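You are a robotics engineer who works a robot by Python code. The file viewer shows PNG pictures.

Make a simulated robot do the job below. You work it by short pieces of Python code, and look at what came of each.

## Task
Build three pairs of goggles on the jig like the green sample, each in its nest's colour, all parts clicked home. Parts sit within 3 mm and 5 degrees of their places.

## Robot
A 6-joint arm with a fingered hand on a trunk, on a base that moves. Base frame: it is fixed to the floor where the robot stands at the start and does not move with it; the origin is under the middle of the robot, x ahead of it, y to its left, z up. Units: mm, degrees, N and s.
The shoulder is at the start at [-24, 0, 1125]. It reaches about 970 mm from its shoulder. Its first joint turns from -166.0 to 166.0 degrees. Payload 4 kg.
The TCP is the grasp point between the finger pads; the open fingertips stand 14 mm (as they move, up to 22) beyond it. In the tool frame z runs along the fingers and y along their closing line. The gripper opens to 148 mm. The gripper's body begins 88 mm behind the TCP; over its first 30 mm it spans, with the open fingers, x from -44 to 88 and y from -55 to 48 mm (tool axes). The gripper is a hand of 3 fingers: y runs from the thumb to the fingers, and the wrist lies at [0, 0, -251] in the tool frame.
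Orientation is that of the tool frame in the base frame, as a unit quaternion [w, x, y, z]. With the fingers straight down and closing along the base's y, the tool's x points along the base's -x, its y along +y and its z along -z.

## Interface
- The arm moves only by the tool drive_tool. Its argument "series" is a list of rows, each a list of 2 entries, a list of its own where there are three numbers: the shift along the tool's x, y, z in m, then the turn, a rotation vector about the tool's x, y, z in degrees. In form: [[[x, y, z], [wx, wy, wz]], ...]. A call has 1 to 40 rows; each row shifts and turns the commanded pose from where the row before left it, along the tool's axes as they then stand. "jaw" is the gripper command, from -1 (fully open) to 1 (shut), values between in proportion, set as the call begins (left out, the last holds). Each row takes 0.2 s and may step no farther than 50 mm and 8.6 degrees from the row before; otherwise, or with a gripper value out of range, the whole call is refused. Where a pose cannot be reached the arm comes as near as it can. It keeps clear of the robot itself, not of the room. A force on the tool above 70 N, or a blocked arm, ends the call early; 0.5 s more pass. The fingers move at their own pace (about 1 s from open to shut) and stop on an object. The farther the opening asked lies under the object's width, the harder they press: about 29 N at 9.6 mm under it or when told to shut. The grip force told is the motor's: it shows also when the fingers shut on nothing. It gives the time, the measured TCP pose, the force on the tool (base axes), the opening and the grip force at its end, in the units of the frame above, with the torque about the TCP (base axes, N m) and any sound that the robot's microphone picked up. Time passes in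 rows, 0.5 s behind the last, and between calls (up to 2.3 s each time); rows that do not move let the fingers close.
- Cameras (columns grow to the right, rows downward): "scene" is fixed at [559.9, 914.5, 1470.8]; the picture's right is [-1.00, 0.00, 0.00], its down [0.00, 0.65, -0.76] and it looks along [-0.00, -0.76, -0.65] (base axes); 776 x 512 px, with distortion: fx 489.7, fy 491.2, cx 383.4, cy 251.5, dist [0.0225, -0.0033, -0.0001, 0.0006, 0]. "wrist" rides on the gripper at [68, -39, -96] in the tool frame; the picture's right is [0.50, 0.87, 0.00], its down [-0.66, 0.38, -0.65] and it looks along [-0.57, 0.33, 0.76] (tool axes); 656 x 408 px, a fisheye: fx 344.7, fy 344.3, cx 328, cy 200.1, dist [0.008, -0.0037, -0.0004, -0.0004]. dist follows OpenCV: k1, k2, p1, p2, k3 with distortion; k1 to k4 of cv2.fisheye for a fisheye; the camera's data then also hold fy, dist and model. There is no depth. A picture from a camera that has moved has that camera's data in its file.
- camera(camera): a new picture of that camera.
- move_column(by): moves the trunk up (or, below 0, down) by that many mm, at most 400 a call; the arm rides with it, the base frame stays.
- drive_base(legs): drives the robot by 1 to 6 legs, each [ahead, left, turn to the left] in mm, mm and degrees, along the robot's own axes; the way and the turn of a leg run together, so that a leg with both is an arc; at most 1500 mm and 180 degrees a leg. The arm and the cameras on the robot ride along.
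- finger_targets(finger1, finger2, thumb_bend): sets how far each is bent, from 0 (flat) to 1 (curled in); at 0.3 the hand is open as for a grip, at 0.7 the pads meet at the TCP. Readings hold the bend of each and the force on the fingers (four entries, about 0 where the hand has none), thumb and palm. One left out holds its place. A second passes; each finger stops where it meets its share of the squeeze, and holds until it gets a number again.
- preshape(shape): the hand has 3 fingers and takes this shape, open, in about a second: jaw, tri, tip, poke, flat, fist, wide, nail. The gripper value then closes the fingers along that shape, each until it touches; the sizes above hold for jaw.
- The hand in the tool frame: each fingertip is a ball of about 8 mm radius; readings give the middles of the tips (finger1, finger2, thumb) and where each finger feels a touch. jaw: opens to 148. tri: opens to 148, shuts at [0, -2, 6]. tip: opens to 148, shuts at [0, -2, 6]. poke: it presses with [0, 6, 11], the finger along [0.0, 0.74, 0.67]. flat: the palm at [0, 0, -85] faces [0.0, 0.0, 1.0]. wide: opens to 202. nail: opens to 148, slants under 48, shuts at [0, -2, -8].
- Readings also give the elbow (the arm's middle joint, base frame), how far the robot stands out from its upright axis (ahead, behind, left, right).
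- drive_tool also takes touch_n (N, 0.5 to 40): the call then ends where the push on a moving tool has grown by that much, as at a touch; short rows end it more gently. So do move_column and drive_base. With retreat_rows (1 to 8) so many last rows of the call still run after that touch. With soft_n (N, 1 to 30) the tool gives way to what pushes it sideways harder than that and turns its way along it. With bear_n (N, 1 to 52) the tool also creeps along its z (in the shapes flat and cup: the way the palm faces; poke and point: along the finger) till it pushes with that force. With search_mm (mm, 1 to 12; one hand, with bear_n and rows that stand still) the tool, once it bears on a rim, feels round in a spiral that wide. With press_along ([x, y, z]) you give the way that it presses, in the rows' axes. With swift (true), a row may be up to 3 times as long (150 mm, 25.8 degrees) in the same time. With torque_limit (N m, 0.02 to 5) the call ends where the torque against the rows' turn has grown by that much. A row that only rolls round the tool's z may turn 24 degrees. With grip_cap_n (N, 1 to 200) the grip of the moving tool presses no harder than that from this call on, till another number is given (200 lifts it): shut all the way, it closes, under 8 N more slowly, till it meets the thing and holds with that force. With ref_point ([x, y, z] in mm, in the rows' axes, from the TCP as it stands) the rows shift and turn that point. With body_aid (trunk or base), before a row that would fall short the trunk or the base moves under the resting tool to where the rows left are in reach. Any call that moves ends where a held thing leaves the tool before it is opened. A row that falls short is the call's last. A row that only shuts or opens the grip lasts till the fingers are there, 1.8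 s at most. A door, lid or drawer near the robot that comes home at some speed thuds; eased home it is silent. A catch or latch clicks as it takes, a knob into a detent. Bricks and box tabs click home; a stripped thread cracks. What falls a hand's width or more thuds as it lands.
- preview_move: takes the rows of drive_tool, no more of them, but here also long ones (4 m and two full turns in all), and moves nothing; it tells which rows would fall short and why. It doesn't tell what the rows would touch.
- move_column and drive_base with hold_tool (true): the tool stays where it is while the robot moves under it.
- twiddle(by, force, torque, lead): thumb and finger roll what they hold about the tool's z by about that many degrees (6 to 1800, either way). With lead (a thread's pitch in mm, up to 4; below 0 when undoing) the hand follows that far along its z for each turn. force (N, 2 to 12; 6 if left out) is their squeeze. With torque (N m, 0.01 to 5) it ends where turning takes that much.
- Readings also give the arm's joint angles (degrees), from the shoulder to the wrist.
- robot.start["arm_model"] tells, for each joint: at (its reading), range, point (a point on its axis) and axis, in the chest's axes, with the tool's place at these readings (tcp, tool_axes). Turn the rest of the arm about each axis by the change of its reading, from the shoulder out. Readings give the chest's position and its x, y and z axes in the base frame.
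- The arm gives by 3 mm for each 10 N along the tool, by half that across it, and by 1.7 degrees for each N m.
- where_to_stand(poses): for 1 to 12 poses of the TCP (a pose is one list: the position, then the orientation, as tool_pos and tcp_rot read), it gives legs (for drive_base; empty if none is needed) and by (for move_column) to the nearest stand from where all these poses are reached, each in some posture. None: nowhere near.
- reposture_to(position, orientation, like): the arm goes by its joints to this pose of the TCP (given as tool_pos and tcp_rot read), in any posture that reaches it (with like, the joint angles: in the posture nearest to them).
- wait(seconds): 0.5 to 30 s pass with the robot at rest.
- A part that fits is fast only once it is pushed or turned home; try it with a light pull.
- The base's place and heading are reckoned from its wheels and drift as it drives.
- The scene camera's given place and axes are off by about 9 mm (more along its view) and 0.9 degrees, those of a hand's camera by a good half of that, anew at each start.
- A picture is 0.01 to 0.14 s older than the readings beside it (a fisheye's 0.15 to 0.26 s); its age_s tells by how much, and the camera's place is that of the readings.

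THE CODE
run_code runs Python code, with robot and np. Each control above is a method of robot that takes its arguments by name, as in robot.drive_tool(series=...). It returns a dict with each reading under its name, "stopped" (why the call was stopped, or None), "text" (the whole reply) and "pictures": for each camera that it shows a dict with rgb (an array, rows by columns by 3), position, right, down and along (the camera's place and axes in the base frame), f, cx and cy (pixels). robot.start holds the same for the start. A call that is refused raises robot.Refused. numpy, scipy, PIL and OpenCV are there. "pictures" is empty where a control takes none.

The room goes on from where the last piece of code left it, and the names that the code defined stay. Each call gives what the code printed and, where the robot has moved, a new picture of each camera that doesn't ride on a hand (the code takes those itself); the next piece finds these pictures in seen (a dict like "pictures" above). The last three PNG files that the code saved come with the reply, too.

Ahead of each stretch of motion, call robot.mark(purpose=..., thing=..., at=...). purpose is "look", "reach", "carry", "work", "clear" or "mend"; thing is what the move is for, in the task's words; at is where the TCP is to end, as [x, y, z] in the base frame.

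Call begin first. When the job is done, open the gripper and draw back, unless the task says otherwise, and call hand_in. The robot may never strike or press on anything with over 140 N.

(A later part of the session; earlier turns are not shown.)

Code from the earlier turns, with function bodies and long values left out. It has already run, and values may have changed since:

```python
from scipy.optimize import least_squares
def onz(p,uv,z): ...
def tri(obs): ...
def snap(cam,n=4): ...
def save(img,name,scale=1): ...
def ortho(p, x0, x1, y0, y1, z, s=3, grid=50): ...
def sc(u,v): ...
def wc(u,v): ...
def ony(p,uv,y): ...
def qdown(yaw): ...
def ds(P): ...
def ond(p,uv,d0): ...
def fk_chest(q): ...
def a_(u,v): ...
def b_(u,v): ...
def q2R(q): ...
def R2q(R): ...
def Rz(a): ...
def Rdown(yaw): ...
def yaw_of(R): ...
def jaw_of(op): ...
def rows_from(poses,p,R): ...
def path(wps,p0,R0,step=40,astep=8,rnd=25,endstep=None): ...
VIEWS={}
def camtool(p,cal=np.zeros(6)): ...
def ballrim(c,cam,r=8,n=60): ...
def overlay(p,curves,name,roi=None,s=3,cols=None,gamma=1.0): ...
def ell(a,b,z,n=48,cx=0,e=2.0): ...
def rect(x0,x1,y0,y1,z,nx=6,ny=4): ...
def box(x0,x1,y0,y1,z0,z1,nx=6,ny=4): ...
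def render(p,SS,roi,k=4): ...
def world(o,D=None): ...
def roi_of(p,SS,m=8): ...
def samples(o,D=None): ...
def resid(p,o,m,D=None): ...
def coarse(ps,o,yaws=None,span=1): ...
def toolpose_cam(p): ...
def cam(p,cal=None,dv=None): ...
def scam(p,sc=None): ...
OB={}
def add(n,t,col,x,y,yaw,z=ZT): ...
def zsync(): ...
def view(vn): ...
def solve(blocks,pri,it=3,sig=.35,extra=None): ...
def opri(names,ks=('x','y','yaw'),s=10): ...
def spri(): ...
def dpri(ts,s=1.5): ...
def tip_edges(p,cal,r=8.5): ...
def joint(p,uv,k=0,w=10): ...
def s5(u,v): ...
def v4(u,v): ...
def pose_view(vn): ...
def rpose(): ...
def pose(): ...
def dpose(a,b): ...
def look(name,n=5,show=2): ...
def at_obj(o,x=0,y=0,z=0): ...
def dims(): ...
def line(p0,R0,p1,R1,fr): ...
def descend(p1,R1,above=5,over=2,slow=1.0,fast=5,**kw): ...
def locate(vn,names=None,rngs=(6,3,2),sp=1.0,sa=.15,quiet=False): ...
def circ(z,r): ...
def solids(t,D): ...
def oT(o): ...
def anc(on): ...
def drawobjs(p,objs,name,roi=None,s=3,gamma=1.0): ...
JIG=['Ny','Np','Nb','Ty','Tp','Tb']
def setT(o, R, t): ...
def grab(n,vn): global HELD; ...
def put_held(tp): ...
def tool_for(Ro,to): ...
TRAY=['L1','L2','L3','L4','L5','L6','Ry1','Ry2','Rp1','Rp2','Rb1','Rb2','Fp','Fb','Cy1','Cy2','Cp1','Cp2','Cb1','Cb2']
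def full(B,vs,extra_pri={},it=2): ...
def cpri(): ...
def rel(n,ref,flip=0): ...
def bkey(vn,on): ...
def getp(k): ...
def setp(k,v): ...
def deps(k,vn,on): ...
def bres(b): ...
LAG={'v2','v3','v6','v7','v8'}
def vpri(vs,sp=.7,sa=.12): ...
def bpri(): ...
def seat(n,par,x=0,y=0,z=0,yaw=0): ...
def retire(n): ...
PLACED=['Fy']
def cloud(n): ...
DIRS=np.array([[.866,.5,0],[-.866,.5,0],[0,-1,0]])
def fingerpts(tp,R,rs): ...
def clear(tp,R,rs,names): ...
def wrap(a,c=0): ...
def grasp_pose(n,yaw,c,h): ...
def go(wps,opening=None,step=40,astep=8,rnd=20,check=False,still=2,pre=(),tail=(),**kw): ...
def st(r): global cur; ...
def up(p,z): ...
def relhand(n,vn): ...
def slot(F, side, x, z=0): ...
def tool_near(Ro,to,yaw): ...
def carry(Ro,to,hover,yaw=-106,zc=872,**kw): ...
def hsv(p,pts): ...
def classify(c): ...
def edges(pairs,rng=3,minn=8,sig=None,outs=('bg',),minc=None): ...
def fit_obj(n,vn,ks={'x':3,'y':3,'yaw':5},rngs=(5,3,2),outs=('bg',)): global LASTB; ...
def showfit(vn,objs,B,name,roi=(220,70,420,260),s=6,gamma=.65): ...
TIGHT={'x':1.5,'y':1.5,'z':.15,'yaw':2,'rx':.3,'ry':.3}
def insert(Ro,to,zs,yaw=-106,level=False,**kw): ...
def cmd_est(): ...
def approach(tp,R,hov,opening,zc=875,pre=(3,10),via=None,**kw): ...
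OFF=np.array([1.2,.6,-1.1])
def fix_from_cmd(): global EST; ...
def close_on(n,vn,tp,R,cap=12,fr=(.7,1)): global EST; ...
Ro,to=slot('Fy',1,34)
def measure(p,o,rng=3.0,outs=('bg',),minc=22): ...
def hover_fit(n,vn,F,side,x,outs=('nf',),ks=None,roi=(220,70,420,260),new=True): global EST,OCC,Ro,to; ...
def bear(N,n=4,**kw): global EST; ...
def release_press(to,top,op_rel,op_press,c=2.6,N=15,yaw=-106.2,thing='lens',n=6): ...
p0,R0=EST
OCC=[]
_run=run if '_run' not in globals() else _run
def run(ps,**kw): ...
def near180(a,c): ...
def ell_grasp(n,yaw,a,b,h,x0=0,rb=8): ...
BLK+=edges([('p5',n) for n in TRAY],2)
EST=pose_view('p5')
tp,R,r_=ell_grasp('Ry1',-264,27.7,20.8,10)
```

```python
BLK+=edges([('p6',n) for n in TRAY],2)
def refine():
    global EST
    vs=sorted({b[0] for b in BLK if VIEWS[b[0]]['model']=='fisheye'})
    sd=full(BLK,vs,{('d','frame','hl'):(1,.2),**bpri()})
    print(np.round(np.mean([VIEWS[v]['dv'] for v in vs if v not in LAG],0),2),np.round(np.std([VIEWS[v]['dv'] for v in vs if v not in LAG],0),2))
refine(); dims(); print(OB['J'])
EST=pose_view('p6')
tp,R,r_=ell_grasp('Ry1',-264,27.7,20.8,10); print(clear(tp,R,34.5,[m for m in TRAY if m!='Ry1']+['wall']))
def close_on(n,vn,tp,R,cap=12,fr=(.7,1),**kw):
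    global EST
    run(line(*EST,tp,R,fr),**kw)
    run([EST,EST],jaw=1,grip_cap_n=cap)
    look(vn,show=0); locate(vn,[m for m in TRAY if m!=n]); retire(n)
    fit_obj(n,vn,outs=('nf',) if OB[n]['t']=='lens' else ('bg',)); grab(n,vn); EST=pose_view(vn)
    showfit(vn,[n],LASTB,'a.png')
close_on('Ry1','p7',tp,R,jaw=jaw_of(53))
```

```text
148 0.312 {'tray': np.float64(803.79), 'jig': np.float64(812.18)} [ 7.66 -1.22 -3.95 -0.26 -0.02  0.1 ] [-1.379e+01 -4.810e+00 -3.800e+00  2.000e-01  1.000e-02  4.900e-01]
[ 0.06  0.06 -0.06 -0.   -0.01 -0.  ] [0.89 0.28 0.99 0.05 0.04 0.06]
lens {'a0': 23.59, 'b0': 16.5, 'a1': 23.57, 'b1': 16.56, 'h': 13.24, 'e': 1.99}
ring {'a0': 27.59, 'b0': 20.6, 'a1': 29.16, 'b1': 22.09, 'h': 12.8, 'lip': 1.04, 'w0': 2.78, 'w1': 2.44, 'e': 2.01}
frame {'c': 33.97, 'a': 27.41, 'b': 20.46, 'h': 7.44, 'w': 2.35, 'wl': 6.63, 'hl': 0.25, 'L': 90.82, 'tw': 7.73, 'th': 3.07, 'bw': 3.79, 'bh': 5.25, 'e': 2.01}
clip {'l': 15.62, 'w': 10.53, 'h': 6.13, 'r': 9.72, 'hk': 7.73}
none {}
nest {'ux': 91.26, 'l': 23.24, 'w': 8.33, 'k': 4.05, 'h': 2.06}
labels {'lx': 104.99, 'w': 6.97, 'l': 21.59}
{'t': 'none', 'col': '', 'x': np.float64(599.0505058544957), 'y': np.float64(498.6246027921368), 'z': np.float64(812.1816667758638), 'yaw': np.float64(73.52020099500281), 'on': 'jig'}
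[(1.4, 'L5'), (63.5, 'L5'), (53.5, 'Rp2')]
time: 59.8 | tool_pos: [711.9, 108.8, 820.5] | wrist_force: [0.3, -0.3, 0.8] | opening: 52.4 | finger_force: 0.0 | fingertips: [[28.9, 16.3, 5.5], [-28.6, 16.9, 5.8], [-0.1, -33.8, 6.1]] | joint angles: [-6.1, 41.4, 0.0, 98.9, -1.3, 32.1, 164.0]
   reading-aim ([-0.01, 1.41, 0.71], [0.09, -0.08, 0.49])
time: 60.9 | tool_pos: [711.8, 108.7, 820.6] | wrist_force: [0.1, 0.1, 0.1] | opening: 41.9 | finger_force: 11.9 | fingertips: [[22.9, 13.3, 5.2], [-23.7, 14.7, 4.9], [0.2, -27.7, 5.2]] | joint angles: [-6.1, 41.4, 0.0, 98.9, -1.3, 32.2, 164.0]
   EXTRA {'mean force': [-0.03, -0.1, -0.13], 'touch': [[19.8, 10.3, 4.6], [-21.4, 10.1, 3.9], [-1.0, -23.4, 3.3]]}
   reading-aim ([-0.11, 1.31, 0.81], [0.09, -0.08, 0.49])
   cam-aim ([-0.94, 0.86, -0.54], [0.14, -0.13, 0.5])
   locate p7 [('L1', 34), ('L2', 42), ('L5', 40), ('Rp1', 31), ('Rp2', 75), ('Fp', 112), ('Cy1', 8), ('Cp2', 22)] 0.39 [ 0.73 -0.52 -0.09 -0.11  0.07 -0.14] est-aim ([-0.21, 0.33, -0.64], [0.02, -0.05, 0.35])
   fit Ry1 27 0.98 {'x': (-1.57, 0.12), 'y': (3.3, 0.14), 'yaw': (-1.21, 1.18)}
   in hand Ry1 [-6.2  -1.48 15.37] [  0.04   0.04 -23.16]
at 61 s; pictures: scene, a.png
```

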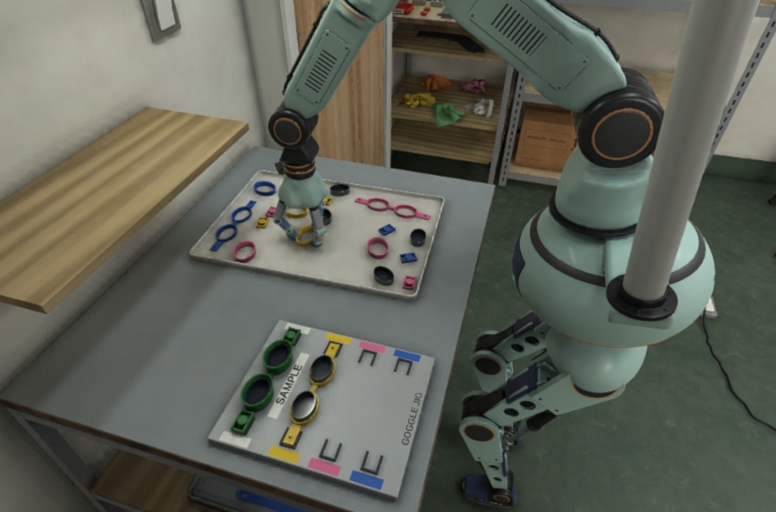

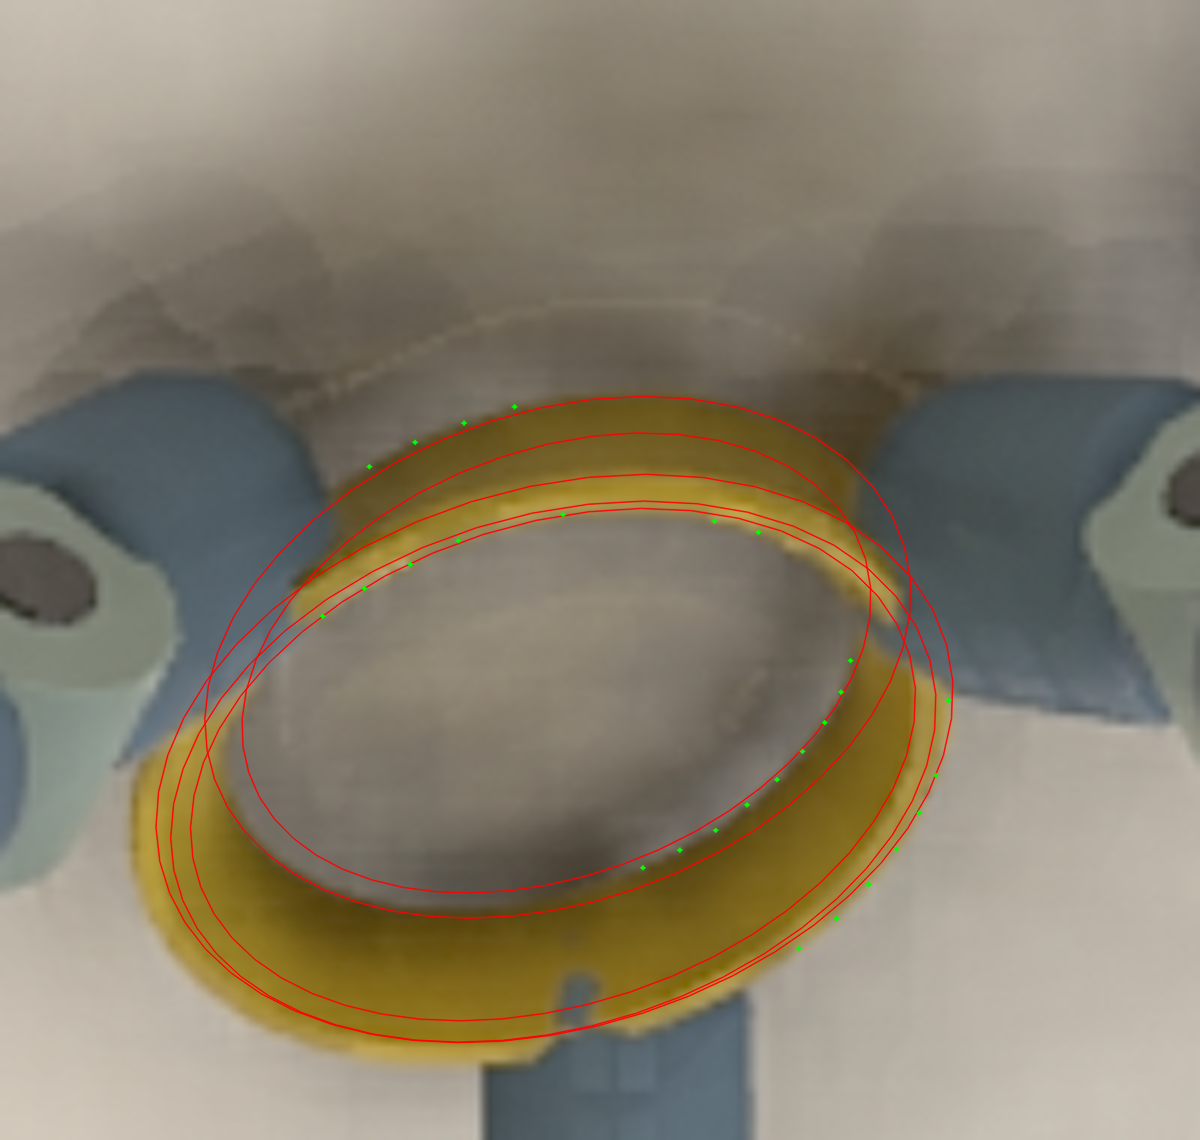

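```python
FREE={'x':3,'y':3,'z':4,'yaw':4,'rx':4,'ry':4}
Ro_,to_=oT(OB['Ry1_1']); setT(OB['Ry1'],Ro_,to_+[0,0,3])
fit_obj('Ry1','p7',FREE,rngs=(10,7,4,2,2)); grab('Ry1','p7'); showfit('p7',['Ry1'],LASTB,'a.png')
```

```text
fit Ry1 61 0.28 {'x': (0.48, 0.15), 'y': (2.02, 0.23), 'z': (1.0, 0.3), 'yaw': (-0.09, 0.69), 'rx': (0.5, 0.32), 'ry': (0.13, 0.35)}
   in hand Ry1 [-4.7  -3.37 11.37] [  0.54   0.17 -22.04]
at 61 s; pictures: a.png
```

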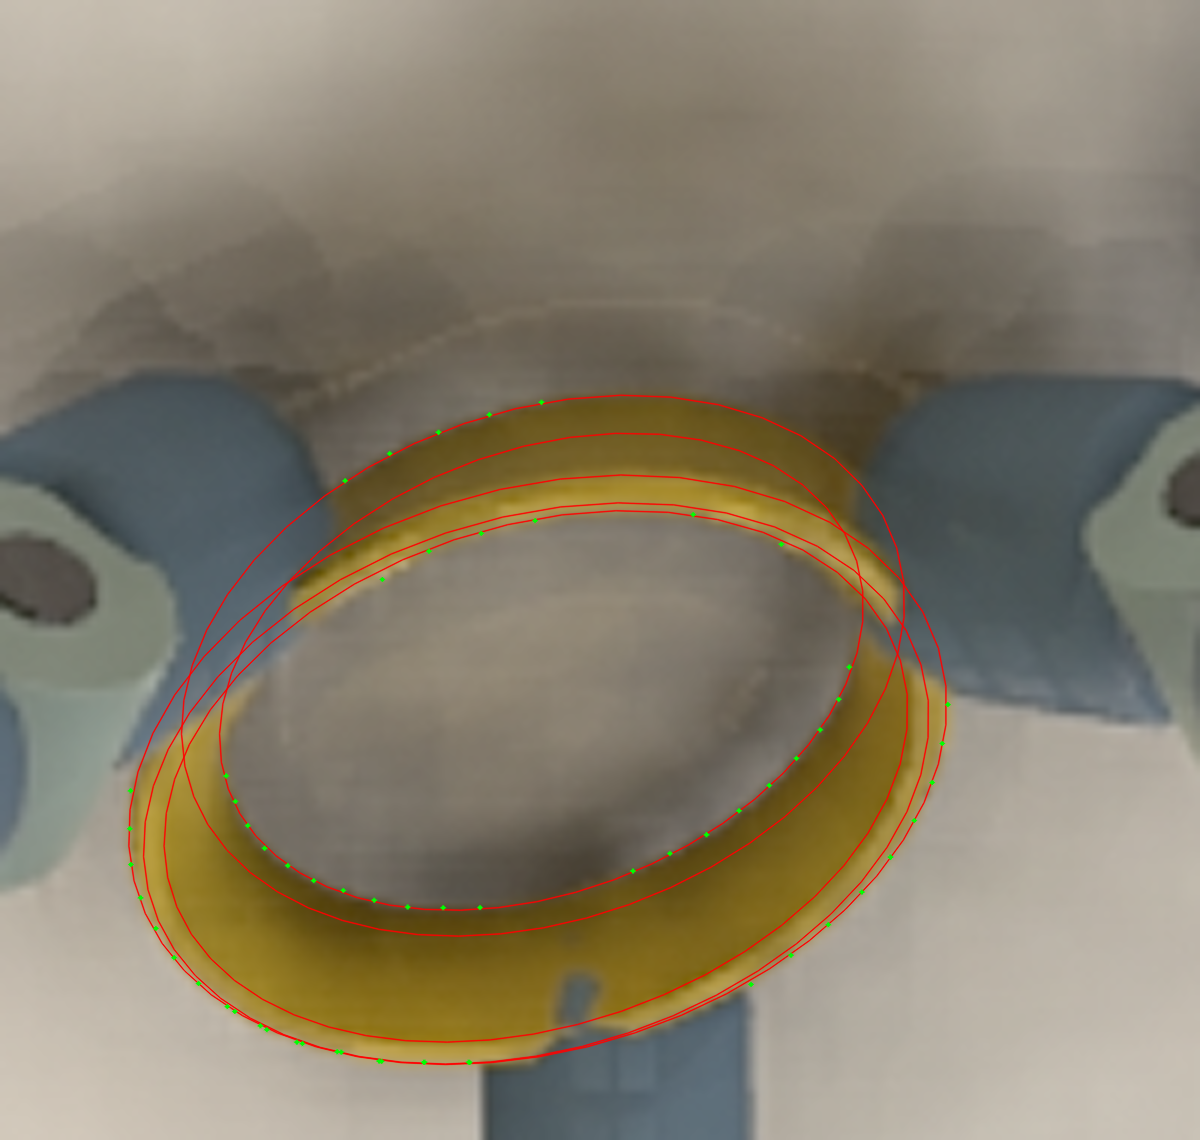

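```python
def carry(Ro,to,hover,yaw=-106,zc=872,y0=None,via=None,**kw):
    tp,Rp=tool_near(Ro,to,yaw); p0,R0=EST
    a0=wrap(yaw_of(R0),-106) if y0 is None else y0; a1=wrap(yaw_of(Rp),-106)
    if abs(a1-a0)>100:
        wps=[(up(p0,zc-8),Rz((a1-a0)*.05)@R0),(up((p0+tp)/2,zc),Rdown((a0+a1)/2)),(up(tp,zc),Rz((a0-a1)*.03)@Rp),(tp+[0,0,hover+4],Rp)]
    else: wps=[(up(p0,zc-8),R0)]+(via or [])+[(up(tp,zc),Rp),(tp+[0,0,hover+4],Rp)]
    return go(wps,tail=(-3,-4),pre=(4,),**kw)
Ro,to=slot('Fy',1,34)
tp,Rp=tool_near(Ro,to+[0,0,7.45],-86); print(yaw_of(Rp),clear(tp,Rp,30,['L4']))
robot.mark(purpose='carry',thing='yellow seal ring',at=list(tp))
carry(Ro,to,20,yaw=-86)
MED={'x':2,'y':2,'z':1,'yaw':2,'rx':1,'ry':1}
hover_fit('Ry1','h3','Fy',1,34,outs=('bg','dark'),ks=MED,roi=(200,10,450,290))
```

```text
-84.72889830446601 [(70.5, 'L4'), (28.5, 'L4'), (35.8, 'L4')]
time: 66.8 | tool_pos: [668.0, 520.5, 843.7] | wrist_force: [-0.7, 0.0, 0.4] | opening: 41.3 | finger_force: 12.0 | fingertips: [[22.3, 13.1, 5.8], [-23.8, 13.1, 5.2], [0.1, -28.0, 6.8]] | joint angles: [-50.2, 46.2, 0.0, 88.0, -8.1, 41.5, 34.2]
   EXTRA {'mean force': [-0.16, 0.17, -0.39], 'touch': [[18.8, 9.5, 4.7], [-21.2, 9.4, 4.7], [-1.0, -23.1, 4.2]]}
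   reading-aim ([-1.49, 1.03, 0.18], [0.3, -0.07, -0.17])
   cam-aim ([-1.87, 0.17, -1.31], [0.29, -0.09, -0.06])
   locate h3 [('Ny', 42), ('Np', 47), ('Nb', 36), ('Ty', 35), ('Tp', 11), ('Tb', 19), ('Fy', 33)] 0.44 [ 0.7  -0.36  1.37  0.07  0.02  0.03] est-aim ([-1.18, -0.19, 0.06], [0.36, -0.07, -0.03])
   fit Fy 36 0.71 {'x': (0.26, 0.08), 'y': (-0.09, 0.06), 'yaw': (0.1, 0.06)}
   fit Ry1 73 0.52 {'x': (-1.03, 0.12), 'y': (0.33, 0.18), 'z': (0.55, 0.24), 'yaw': (1.1, 0.59), 'rx': (-0.71, 0.26), 'ry': (-0.76, 0.31)}
   in hand Ry1 [-4.28 -4.37 10.83] [ -0.17  -0.6  -20.94]
   rel Ry1 [-0.68  2.2  20.57] [-0.74 -0.4   0.98]
at 67 s; pictures: scene, a.png
```

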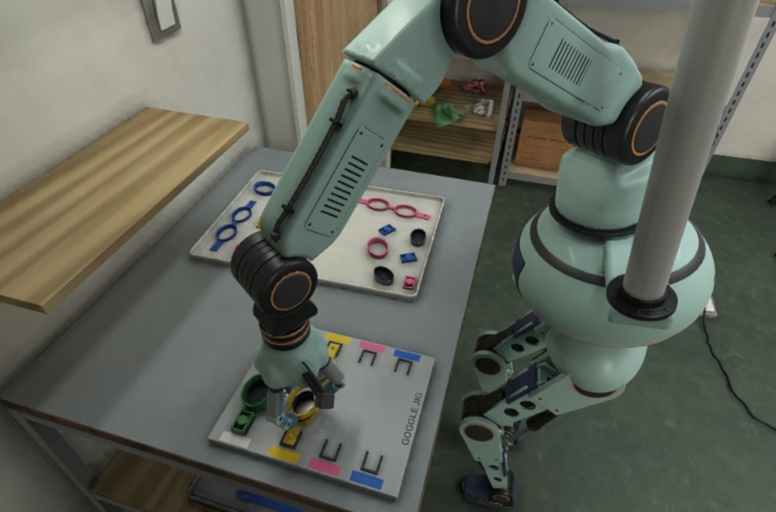

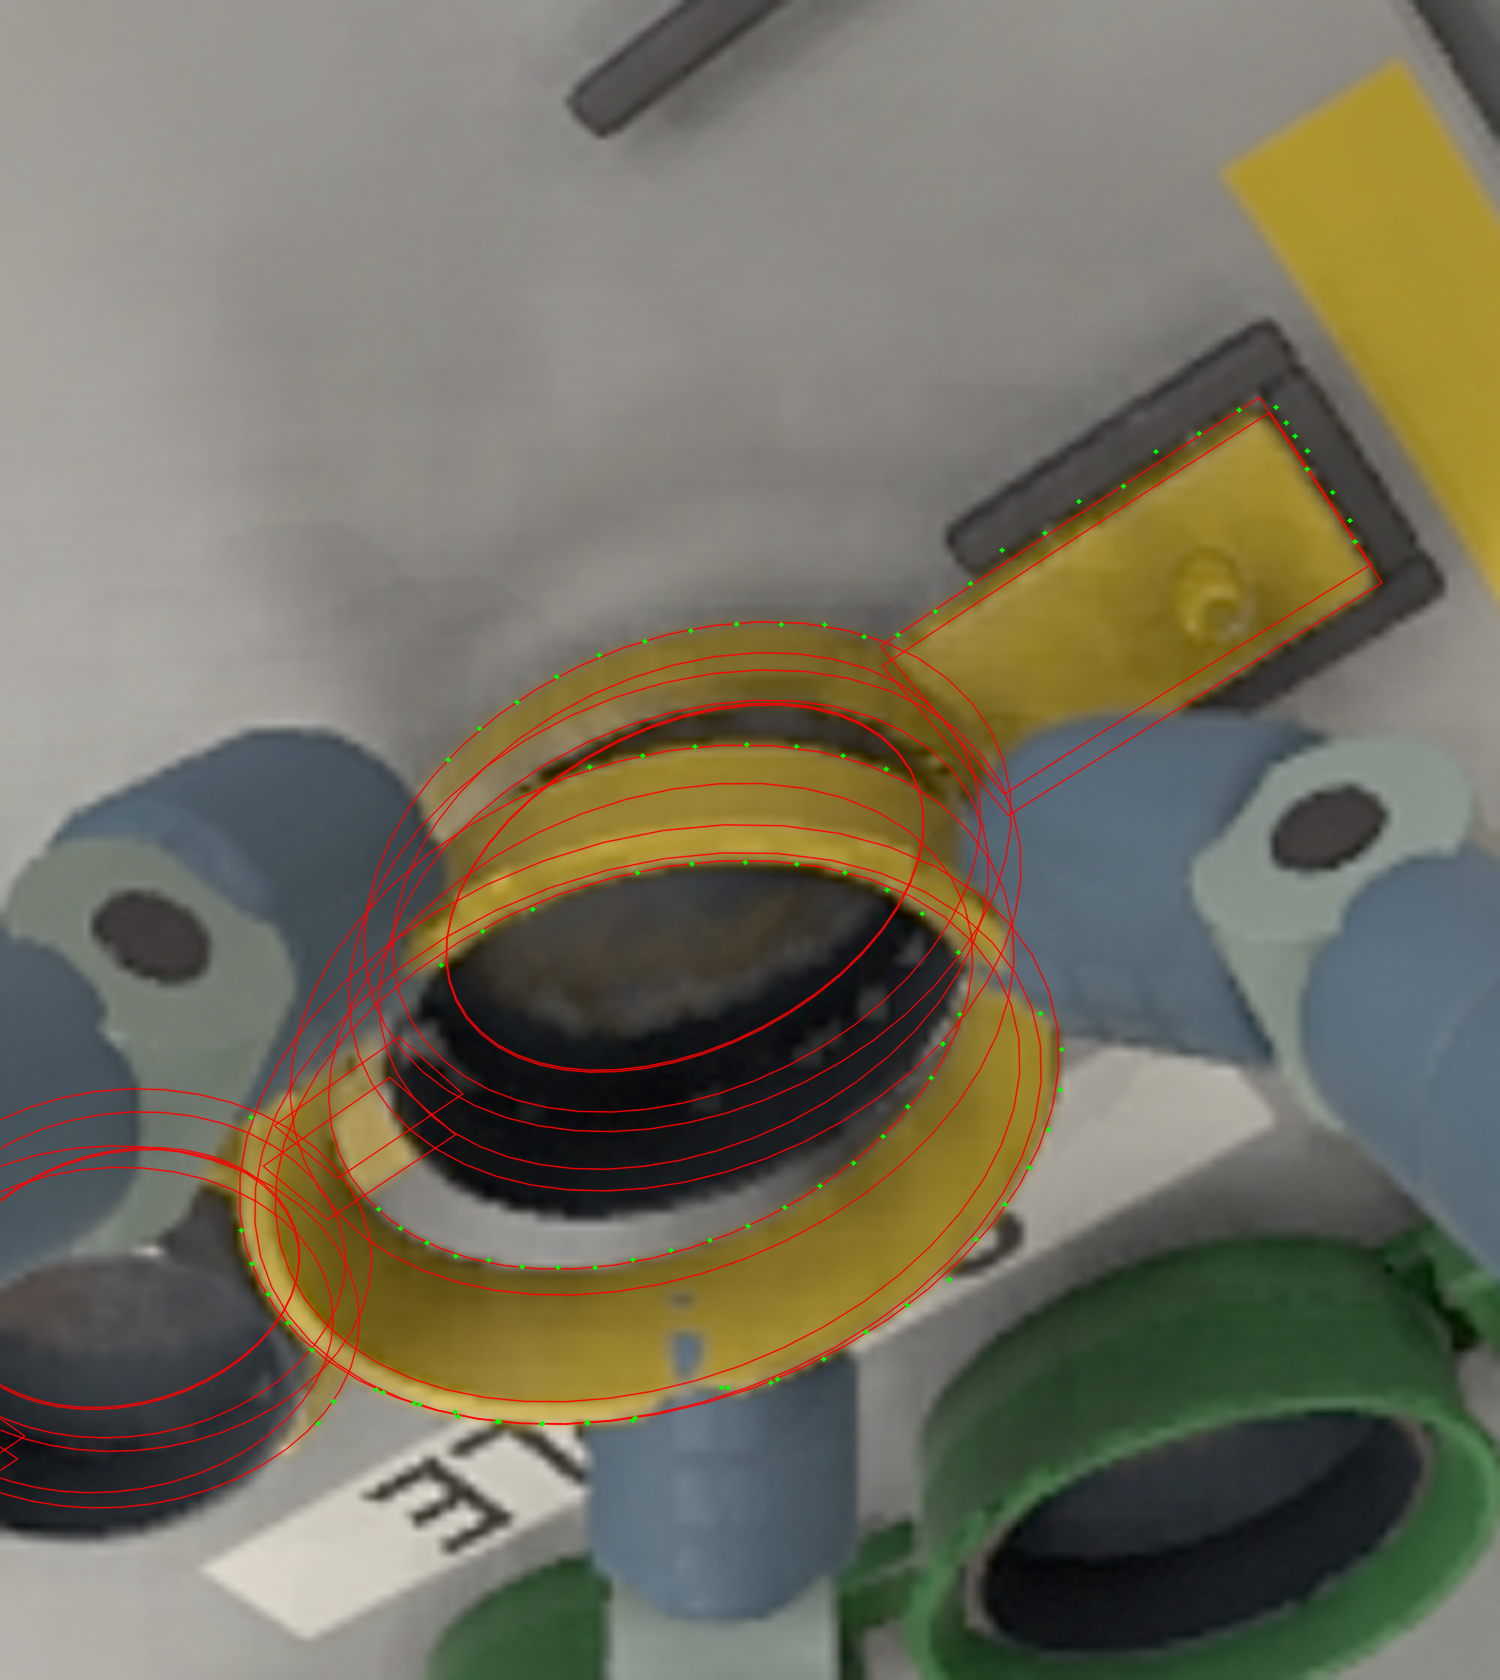

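```python
_measure2=measure if '_measure2' not in globals() else _measure2
def measure(p,o,rng=3.0,outs=('bg',),minc=22):
    m=_measure2(p,o,rng,outs,minc)
    if m is not None and o['t']=='frame' and 'par' in o:
        A,B=samples(o); i=m[:,0].astype(int); Rf,tf=oT(o); L=((A[i]+B[i])/2-tf)@Rf; m=m[np.abs(L[:,0])<66]
        if len(m)==0: return None
    return m
def fit_frame(F,vn):
    global LASTB
    pri={('o',F,'x'):(0,.15),('o',F,'y'):(0,.2),('o',F,'yaw'):(0,.15)}
    B=edges([(vn,F)],2,sig=.7); LASTB=B
    if B: solve(B,pri,2); print('   frame',len(B[0][2]),[round(float(OB[F][k]),2) for k in('x','y','yaw')])
def hover_fit(n,vn,F,side,x,outs=('nf',),ks=None,roi=(220,70,420,260),new=True):
    global EST,Ro,to,OCC
    if new: look(vn,show=0)
    put_held(pose_view(vn)); OCC=PLACED+[n]
    locate(vn,JIG+[m for m in PLACED if OB[m]['t']=='frame']); put_held(pose_view(vn))
    fit_frame(F,vn); BF=LASTB
    fit_obj(n,vn,ks or TIGHT,rngs=(4,3,2),outs=outs); grab(n,vn)
    Ro,to=slot(F,side,x); rel(n,(Ro,to)); EST=pose_view(vn); OCC=list(PLACED)
    showfit(vn,[n],LASTB+BF,'a.png',roi=roi,s=5)
hover_fit('Ry1','h3','Fy',1,34,outs=('bg','dark'),ks=MED,new=False)
insert(Ro,to,(18.5,16.8,15.5,14.2,12.8,11.3,10,8.8,7.8,7.0,7.0,7.0),yaw=-86,touch_n=6)
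hover_fit('Ry1','i3','Fy',1,34,outs=('bg','dark'),ks=MED)
```

```text
locate h3 [('Ny', 42), ('Np', 48), ('Nb', 36), ('Ty', 35), ('Tp', 12), ('Tb', 19), ('Fy', 14)] 0.36 [ 0.73 -0.31  1.28  0.04  0.04  0.03] est-aim ([-1.14, -0.15, -0.03], [0.33, -0.05, -0.03])
   frame 14 [0.11, -0.06, -0.04]
   fit Ry1 72 0.52 {'x': (-0.0, 0.12), 'y': (0.01, 0.18), 'z': (-0.01, 0.25), 'yaw': (-0.06, 0.59), 'rx': (-0.09, 0.26), 'ry': (-0.08, 0.32)}
   in hand Ry1 [-4.26 -4.37 10.84] [ -0.26  -0.68 -21.  ]
   rel Ry1 [-0.16  2.09 20.48] [-0.84 -0.51  0.77]
time: 69.4 | tool_pos: [670.9, 519.6, 832.0] | wrist_force: [0.5, -0.7, 1.3] | opening: 43.2 | finger_force: 12.2 | fingertips: [[24.5, 12.3, 6.3], [-23.8, 13.1, 5.2], [-0.9, -29.5, 4.9]] | joint angles: [-50.1, 47.7, 0.0, 87.5, -9.2, 40.4, 35.6]
   EXTRA {'mean force': [-0.05, 0.06, 0.45], 'touch': [[18.5, 8.5, 5.5], [-20.7, 8.5, 3.8], [-0.7, -25.5, 3.7]], 'heard': 'snap'}
   reading-aim ([0.53, 0.72, 1.98], [-0.25, 0.07, 0.14])
   cam-aim ([1.51, -0.45, 1.55], [-0.25, 0.01, 0.36])
   locate i3 [('Ny', 43), ('Np', 47), ('Nb', 19), ('Ty', 34), ('Tp', 11), ('Tb', 12), ('Fy', 17)] 0.42 [-0.92  0.16 -0.5   0.06 -0.   -0.1 ] est-aim ([0.59, -0.29, 1.05], [-0.19, 0.01, 0.26])
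   frame 17 [-0.01, -0.18, -0.08]
   fit Ry1 50 0.61 {'x': (0.02, 0.23), 'y': (-0.82, 0.36), 'z': (-0.46, 0.42), 'yaw': (-0.66, 0.89), 'rx': (1.03, 0.46), 'ry': (0.52, 0.43)}
   in hand Ry1 [-5.08 -4.41 11.3 ] [  0.77  -0.16 -21.66]
   rel Ry1 [-0.81 -0.79  7.61] [ 0.81 -0.34 -0.37]
at 69 s; pictures: scene, a.png
```

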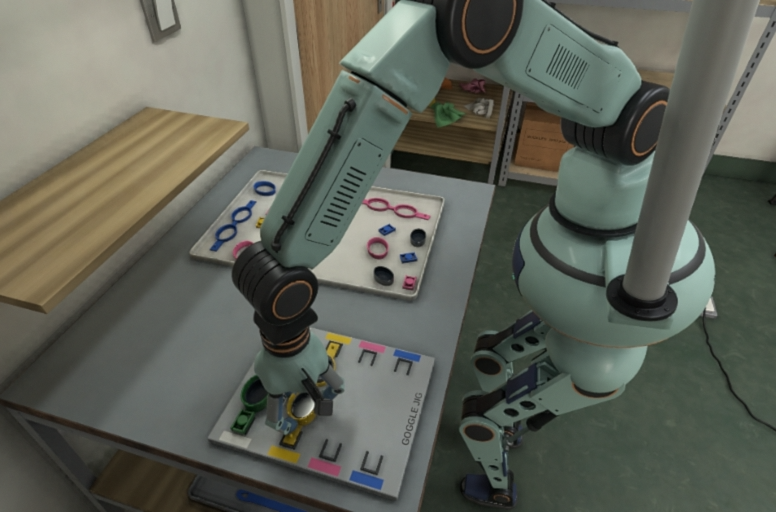

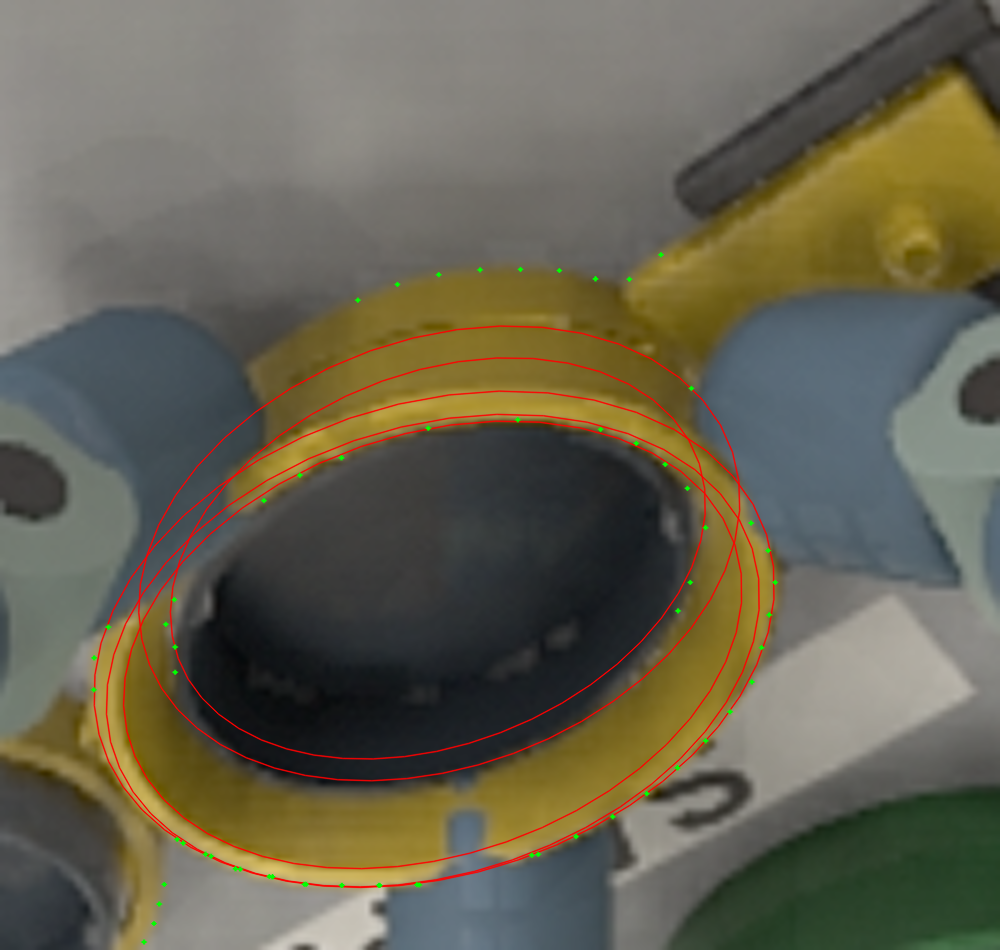

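```python
seat('Ry1','Fy',34,0,7.6,0); PLACED.append('Ry1')
SHELF=[]
for n,a,b in [('FR top',a_(990,128),b_(540,213)),('FR bot',a_(997,155),b_(537,165)),('FL top',a_(168,860),b_(1303,236)),('FL bot',a_(188,893),b_(1297,211))]:
    X,e=tri([(view('s1'),a),(view('v1'),b)]); print(n,np.round(X),np.round(ds(X)),e)
SH=np.array([167.8,211.7,1129.3])+30*np.array([.95,-.283,-.132])
def body_pts(tp,R):
    P=[];Rr=[]
    for z,r in [(-95,55),(-115,52),(-135,45),(-150,34),(-170,33),(-190,42),(-205,42),(-220,36)]:
        c=ell(r,r,z,16); P.append(c@R.T+tp)
    for c,r in [((75,-43,-100),22),((62,-36,-122),10)]:
        P.append((np.array(c)+r*np.r_[np.eye(3),-np.eye(3)])@R.T+tp)
    W=tp-251*R[:,2]; v=W-SH; L=np.linalg.norm(v); u=v/L; h=np.array([0,0,1.])-u*u[2]; h/=np.linalg.norm(h)
    a=min((376**2-348**2+L*L)/(2*L),375.9); E=SH+u*a+h*np.sqrt(376**2-a*a); f=(W-E)/np.linalg.norm(W-E)
    ax=np.cross(f,R[:,2]); ax/=np.linalg.norm(ax); e1=R[:,2]; e2=np.cross(ax,e1); t=np.linspace(0,2*np.pi,24)
    for s in (-50,-25,0,25,50): P.append(W+ax*s+37*(np.outer(np.cos(t),e1)+np.outer(np.sin(t),e2)))
    e3=np.cross(ax,f)
    for s in (30,60,100,150): P.append(W-f*s+50*(np.outer(np.cos(t),ax)+np.outer(np.sin(t),e3)))
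    return np.concatenate(P)
def shelf_gap(tp,R):
    P=body_pts(tp,R); D=ds(P)
    g=np.c_[np.maximum(444-D[:,0],0),np.maximum(np.maximum(322-D[:,1],D[:,1]-805),0),np.maximum(np.maximum(1030-P[:,2],P[:,2]-1056),0)]
    return float(np.linalg.norm(g,axis=1).min())
def run(ps,mingap=10,**kw):
    t=robot.preview_move(series=rows_from(ps,*EST))['text'].split('\n')[0]
    if not t.startswith('every row'): raise RuntimeError(t)
    g=min(shelf_gap(*q) for a,b in zip([EST]+ps[:-1],ps) for q in line(*a,*b,[.33,.66,1]))
    if g<mingap: raise RuntimeError(f'shelf gap {g}')
    if g<60: print('   shelf gap',round(g))
    return _run(ps,**kw)
OFF=np.array([.3,.2,-.4])
tp,R,r_=ell_grasp('Ry2',near180(OB['Ry2']['yaw'],-190),27.7,20.8,11); print(yaw_of(R),shelf_gap(tp,R),clear(tp,R,37,[m for m in TRAY if m!='Ry2']+['wall']))
tp2,R2,r_=ell_grasp('Ry2',near180(OB['Ry2']['yaw'],-10),27.7,20.8,11); print(yaw_of(R2),clear(tp2,R2,35,[m for m in TRAY if m!='Ry2']+['wall']))
fix_from_cmd(); print(EST[0],pose_view('i3')[0]); EST=(EST[0],pose_view('i3')[1])
robot.mark(purpose='reach',thing='yellow seal ring',at=list(tp))
OCC=[]
approach(tp,R,9,58,pre=(.3,4,13))
look('p8'); locate('p8',TRAY); relhand('Ry2','p8')
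```

```text
FR top [ 805.   68. 1049.] [445. 322.] [array([0.2, 0.3]), array([-0.2,  0.5])]
FR bot [ 804.   68. 1037.] [444. 323.] [array([0.1, 0.2]), array([-0.1,  0.2])]
FL top [ 940.  526. 1049.] [442. 800.] [array([0.7, 0.7]), array([-0.2,  0.5])]
FL bot [ 939.  527. 1036.] [441. 801.] [array([0.5, 0.5]), array([-0.1,  0.3])]
164.59640080917538 18.274557949489463 [(13.0, 'Cp1'), (13.3, 'L5'), (29.0, 'Cp1')]
-15.403599190824648 [(13.9, 'L5'), (-0.0, 'Cp1'), (7.2, 'Rb1')]
[671.66364474 519.40001433 832.06416819] [670.95702056 518.59590458 831.07144839]
   shelf gap 18
time: 75.0 | tool_pos: [749.5, 11.8, 830.5] | wrist_force: [0.1, 0.0, -0.6] | opening: 59.3 | finger_force: 0.0 | fingertips: [[31.5, 18.7, 6.5], [-32.2, 19.6, 5.2], [-0.3, -37.1, 6.5]] | joint angles: [2.4, 46.7, 0.0, 83.8, 0.1, 41.9, 86.5]
   EXTRA {'mean force': [-0.16, -0.07, -0.11]}
   reading-aim ([-2.41, -1.36, 0.71], [-0.24, -0.08, -0.11])
   cam-aim ([-2.1, -2.44, 0.76], [-0.31, 0.03, -0.12])
   locate p8 [('L1', 17), ('L2', 42), ('L5', 42), ('L6', 50), ('Ry2', 75), ('Rb1', 31), ('Rb2', 73), ('Fp', 109), ('Cy1', 25), ('Cp1', 23), ('Cp2', 26)] 0.56 [ 0.5   0.25 -1.1   0.04  0.14 -0.09] est-aim ([-1.61, -2.19, -0.34], [-0.27, 0.17, -0.21])
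   obj in tool Ry2 [ 0.99 -5.44 25.63] 0.21
at 75 s; pictures: scene, p8.png
```

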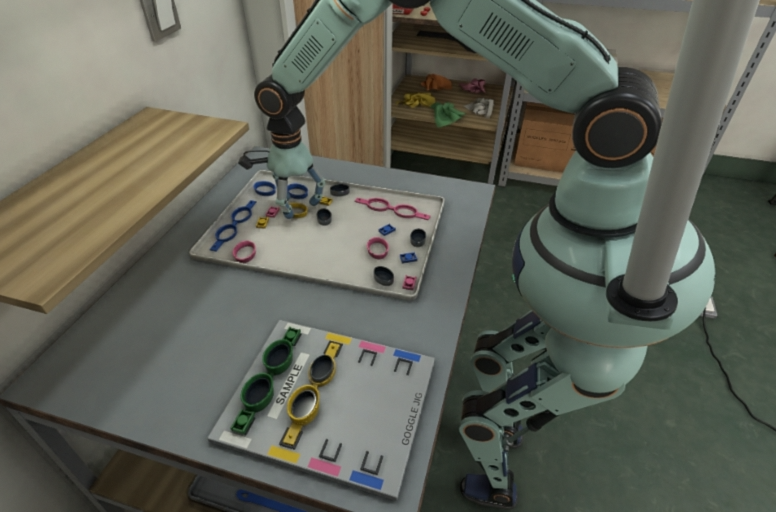

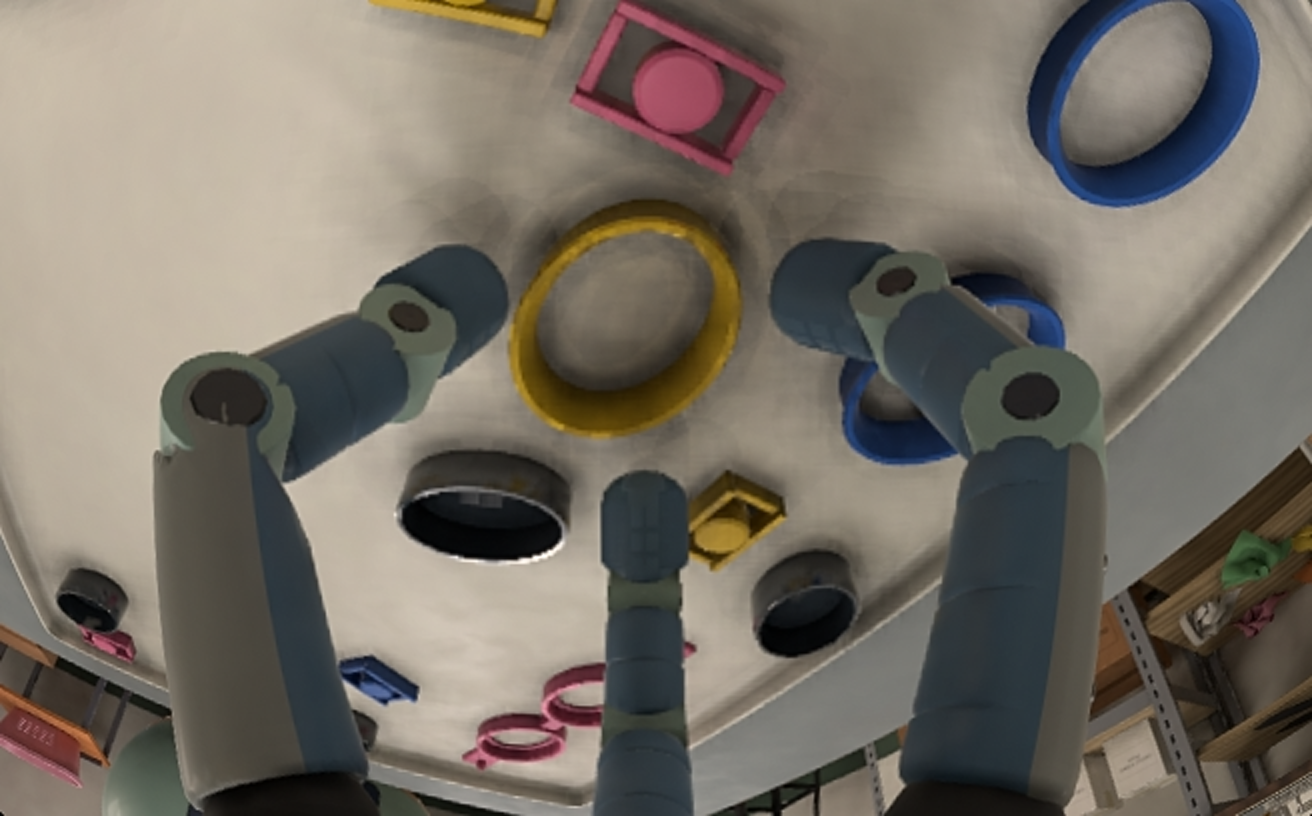

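```python
BLK+=edges([('p8',n) for n in TRAY],2)
EST=pose_view('p8'); fit_obj('Ry2','p8')
def close_on(n,vn,tp,R,cap=12,fr=(.7,1),rise=None,**kw):
    global EST
    run(line(*EST,tp,R,fr),**kw)
    run([EST,EST],jaw=1,grip_cap_n=cap)
    look(vn,show=0); locate(vn,[m for m in TRAY if m!=n]); retire(n)
    if OB[n]['t']=='ring':
        Ro_,to_=oT(OB[n]); setT(OB[n],Ro_,to_+[0,0,3.5]); fit_obj(n,vn,FREE,rngs=(10,7,4,2,2))
    else: fit_obj(n,vn,outs=('nf',) if OB[n]['t']=='lens' else ('bg',))
    grab(n,vn); EST=pose_view(vn); showfit(vn,[n],LASTB,'b.png',s=4)
tp,R,r_=ell_grasp('Ry2',near180(OB['Ry2']['yaw'],-190),27.7,20.8,10)
close_on('Ry2','p9',tp,R)
assert 36<cur['opening']<46 and len(LASTB[0][2])>40
Ro,to=slot('Fy',-1,34)
tp,Rp=tool_near(Ro,to+[0,0,7.45],-106); print(yaw_of(Rp),clear(tp,Rp,30,['Ry1']))
robot.mark(purpose='carry',thing='yellow seal ring',at=list(tp))
carry(Ro,to,21)
hover_fit('Ry2','h4','Fy',-1,34,outs=('bg','dark'),ks=MED,roi=(200,10,450,290))
```

```text
fit Ry2 71 0.52 {'x': (-0.04, 0.05), 'y': (-0.03, 0.04), 'yaw': (0.28, 0.36)}
   shelf gap 18
time: 76.0 | tool_pos: [752.0, 15.3, 821.9] | wrist_force: [-0.1, 1.0, 0.3] | opening: 59.3 | finger_force: 0.0 | fingertips: [[31.5, 18.7, 6.5], [-32.2, 19.6, 5.2], [-0.3, -37.1, 6.5]] | joint angles: [2.1, 47.8, 0.0, 83.5, 0.8, 40.8, 85.8]
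   reading-aim ([0.12, 2.18, 2.11], [0.2, -0.26, 0.07])
   shelf gap 18
time: 77.4 | tool_pos: [751.9, 15.3, 821.8] | wrist_force: [-0.1, -0.1, 0.2] | opening: 44.3 | finger_force: 11.9 | fingertips: [[21.5, 14.3, 4.1], [-23.8, 15.0, 3.7], [-0.1, -28.3, 4.7]] | joint angles: [2.1, 47.8, 0.0, 83.5, 0.8, 40.8, 85.8]
   EXTRA {'mean force': [-0.29, 0.21, 0.1], 'touch': [[18.9, 9.2, 2.8], [-21.8, 10.9, 4.0], [-1.1, -24.1, 3.4]]}
   reading-aim ([0.02, 2.18, 2.01], [0.2, -0.26, 0.07])
   cam-aim ([-0.67, 0.77, 1.04], [0.19, -0.3, 0.02])
   locate p9 [('L1', 10), ('L2', 41), ('L5', 43), ('L6', 50), ('Rp1', 10), ('Rb1', 28), ('Rb2', 85), ('Fp', 96), ('Cy1', 22), ('Cy2', 12), ('Cp1', 19), ('Cp2', 25)] 0.53 [ 1.41  0.54 -1.3  -0.13  0.12 -0.16] est-aim ([0.74, 1.31, -0.26], [0.06, -0.18, -0.14])
   fit Ry2 56 0.47 {'x': (-0.42, 0.2), 'y': (2.74, 0.08), 'z': (1.25, 0.25), 'yaw': (3.27, 0.67), 'rx': (1.79, 0.5), 'ry': (0.19, 0.26)}
   in hand Ry2 [-1.53 -3.81 11.  ] [   1.7     0.35 -176.59]
-109.96865848105207 [(7.0, 'Ry1'), (57.0, 'Ry1'), (33.1, 'Ry1')]
   shelf gap 17
time: 81.3 | tool_pos: [648.9, 450.0, 845.2] | wrist_force: [0.4, -0.5, 0.2] | opening: 43.0 | finger_force: 12.6 | fingertips: [[21.5, 11.9, 4.9], [-23.3, 12.7, 4.7], [0.2, -28.9, 6.8]] | joint angles: [-45.6, 39.1, 0.0, 102.8, -11.9, 31.7, 58.6]
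   EXTRA {'mean force': [0.7, -0.26, 0.12], 'touch': [[18.1, 8.1, 4.4], [-21.0, 8.5, 4.2], [-1.3, -24.6, 2.9]]}
   reading-aim ([-1.94, 0.88, 0.9], [0.09, 0.01, 0.17])
   cam-aim ([-1.73, -0.28, 1.39], [0.21, -0.07, 0.22])
   locate h4 [('Np', 13), ('Nb', 38), ('Ty', 16), ('Tb', 21), ('Fy', 8)] 0.42 [-0.82  0.4  -0.68 -0.02  0.05  0.05] est-aim ([-2.55, 0.13, 0.71], [0.19, -0.02, 0.28])
   fit Ry2 54 0.5 {'x': (-0.89, 0.07), 'y': (0.54, 0.24), 'z': (0.16, 0.27), 'yaw': (0.45, 0.64), 'rx': (-0.3, 0.39), 'ry': (-0.25, 0.32)}
   in hand Ry2 [-1.33 -4.82 10.81] [ 1.4000e+00  9.0000e-02 -1.7615e+02]
   rel Ry2 [-0.33  3.49 21.87] [-0.26 -0.43  0.73]
at 81 s; pictures: scene, b.png, a.png
```

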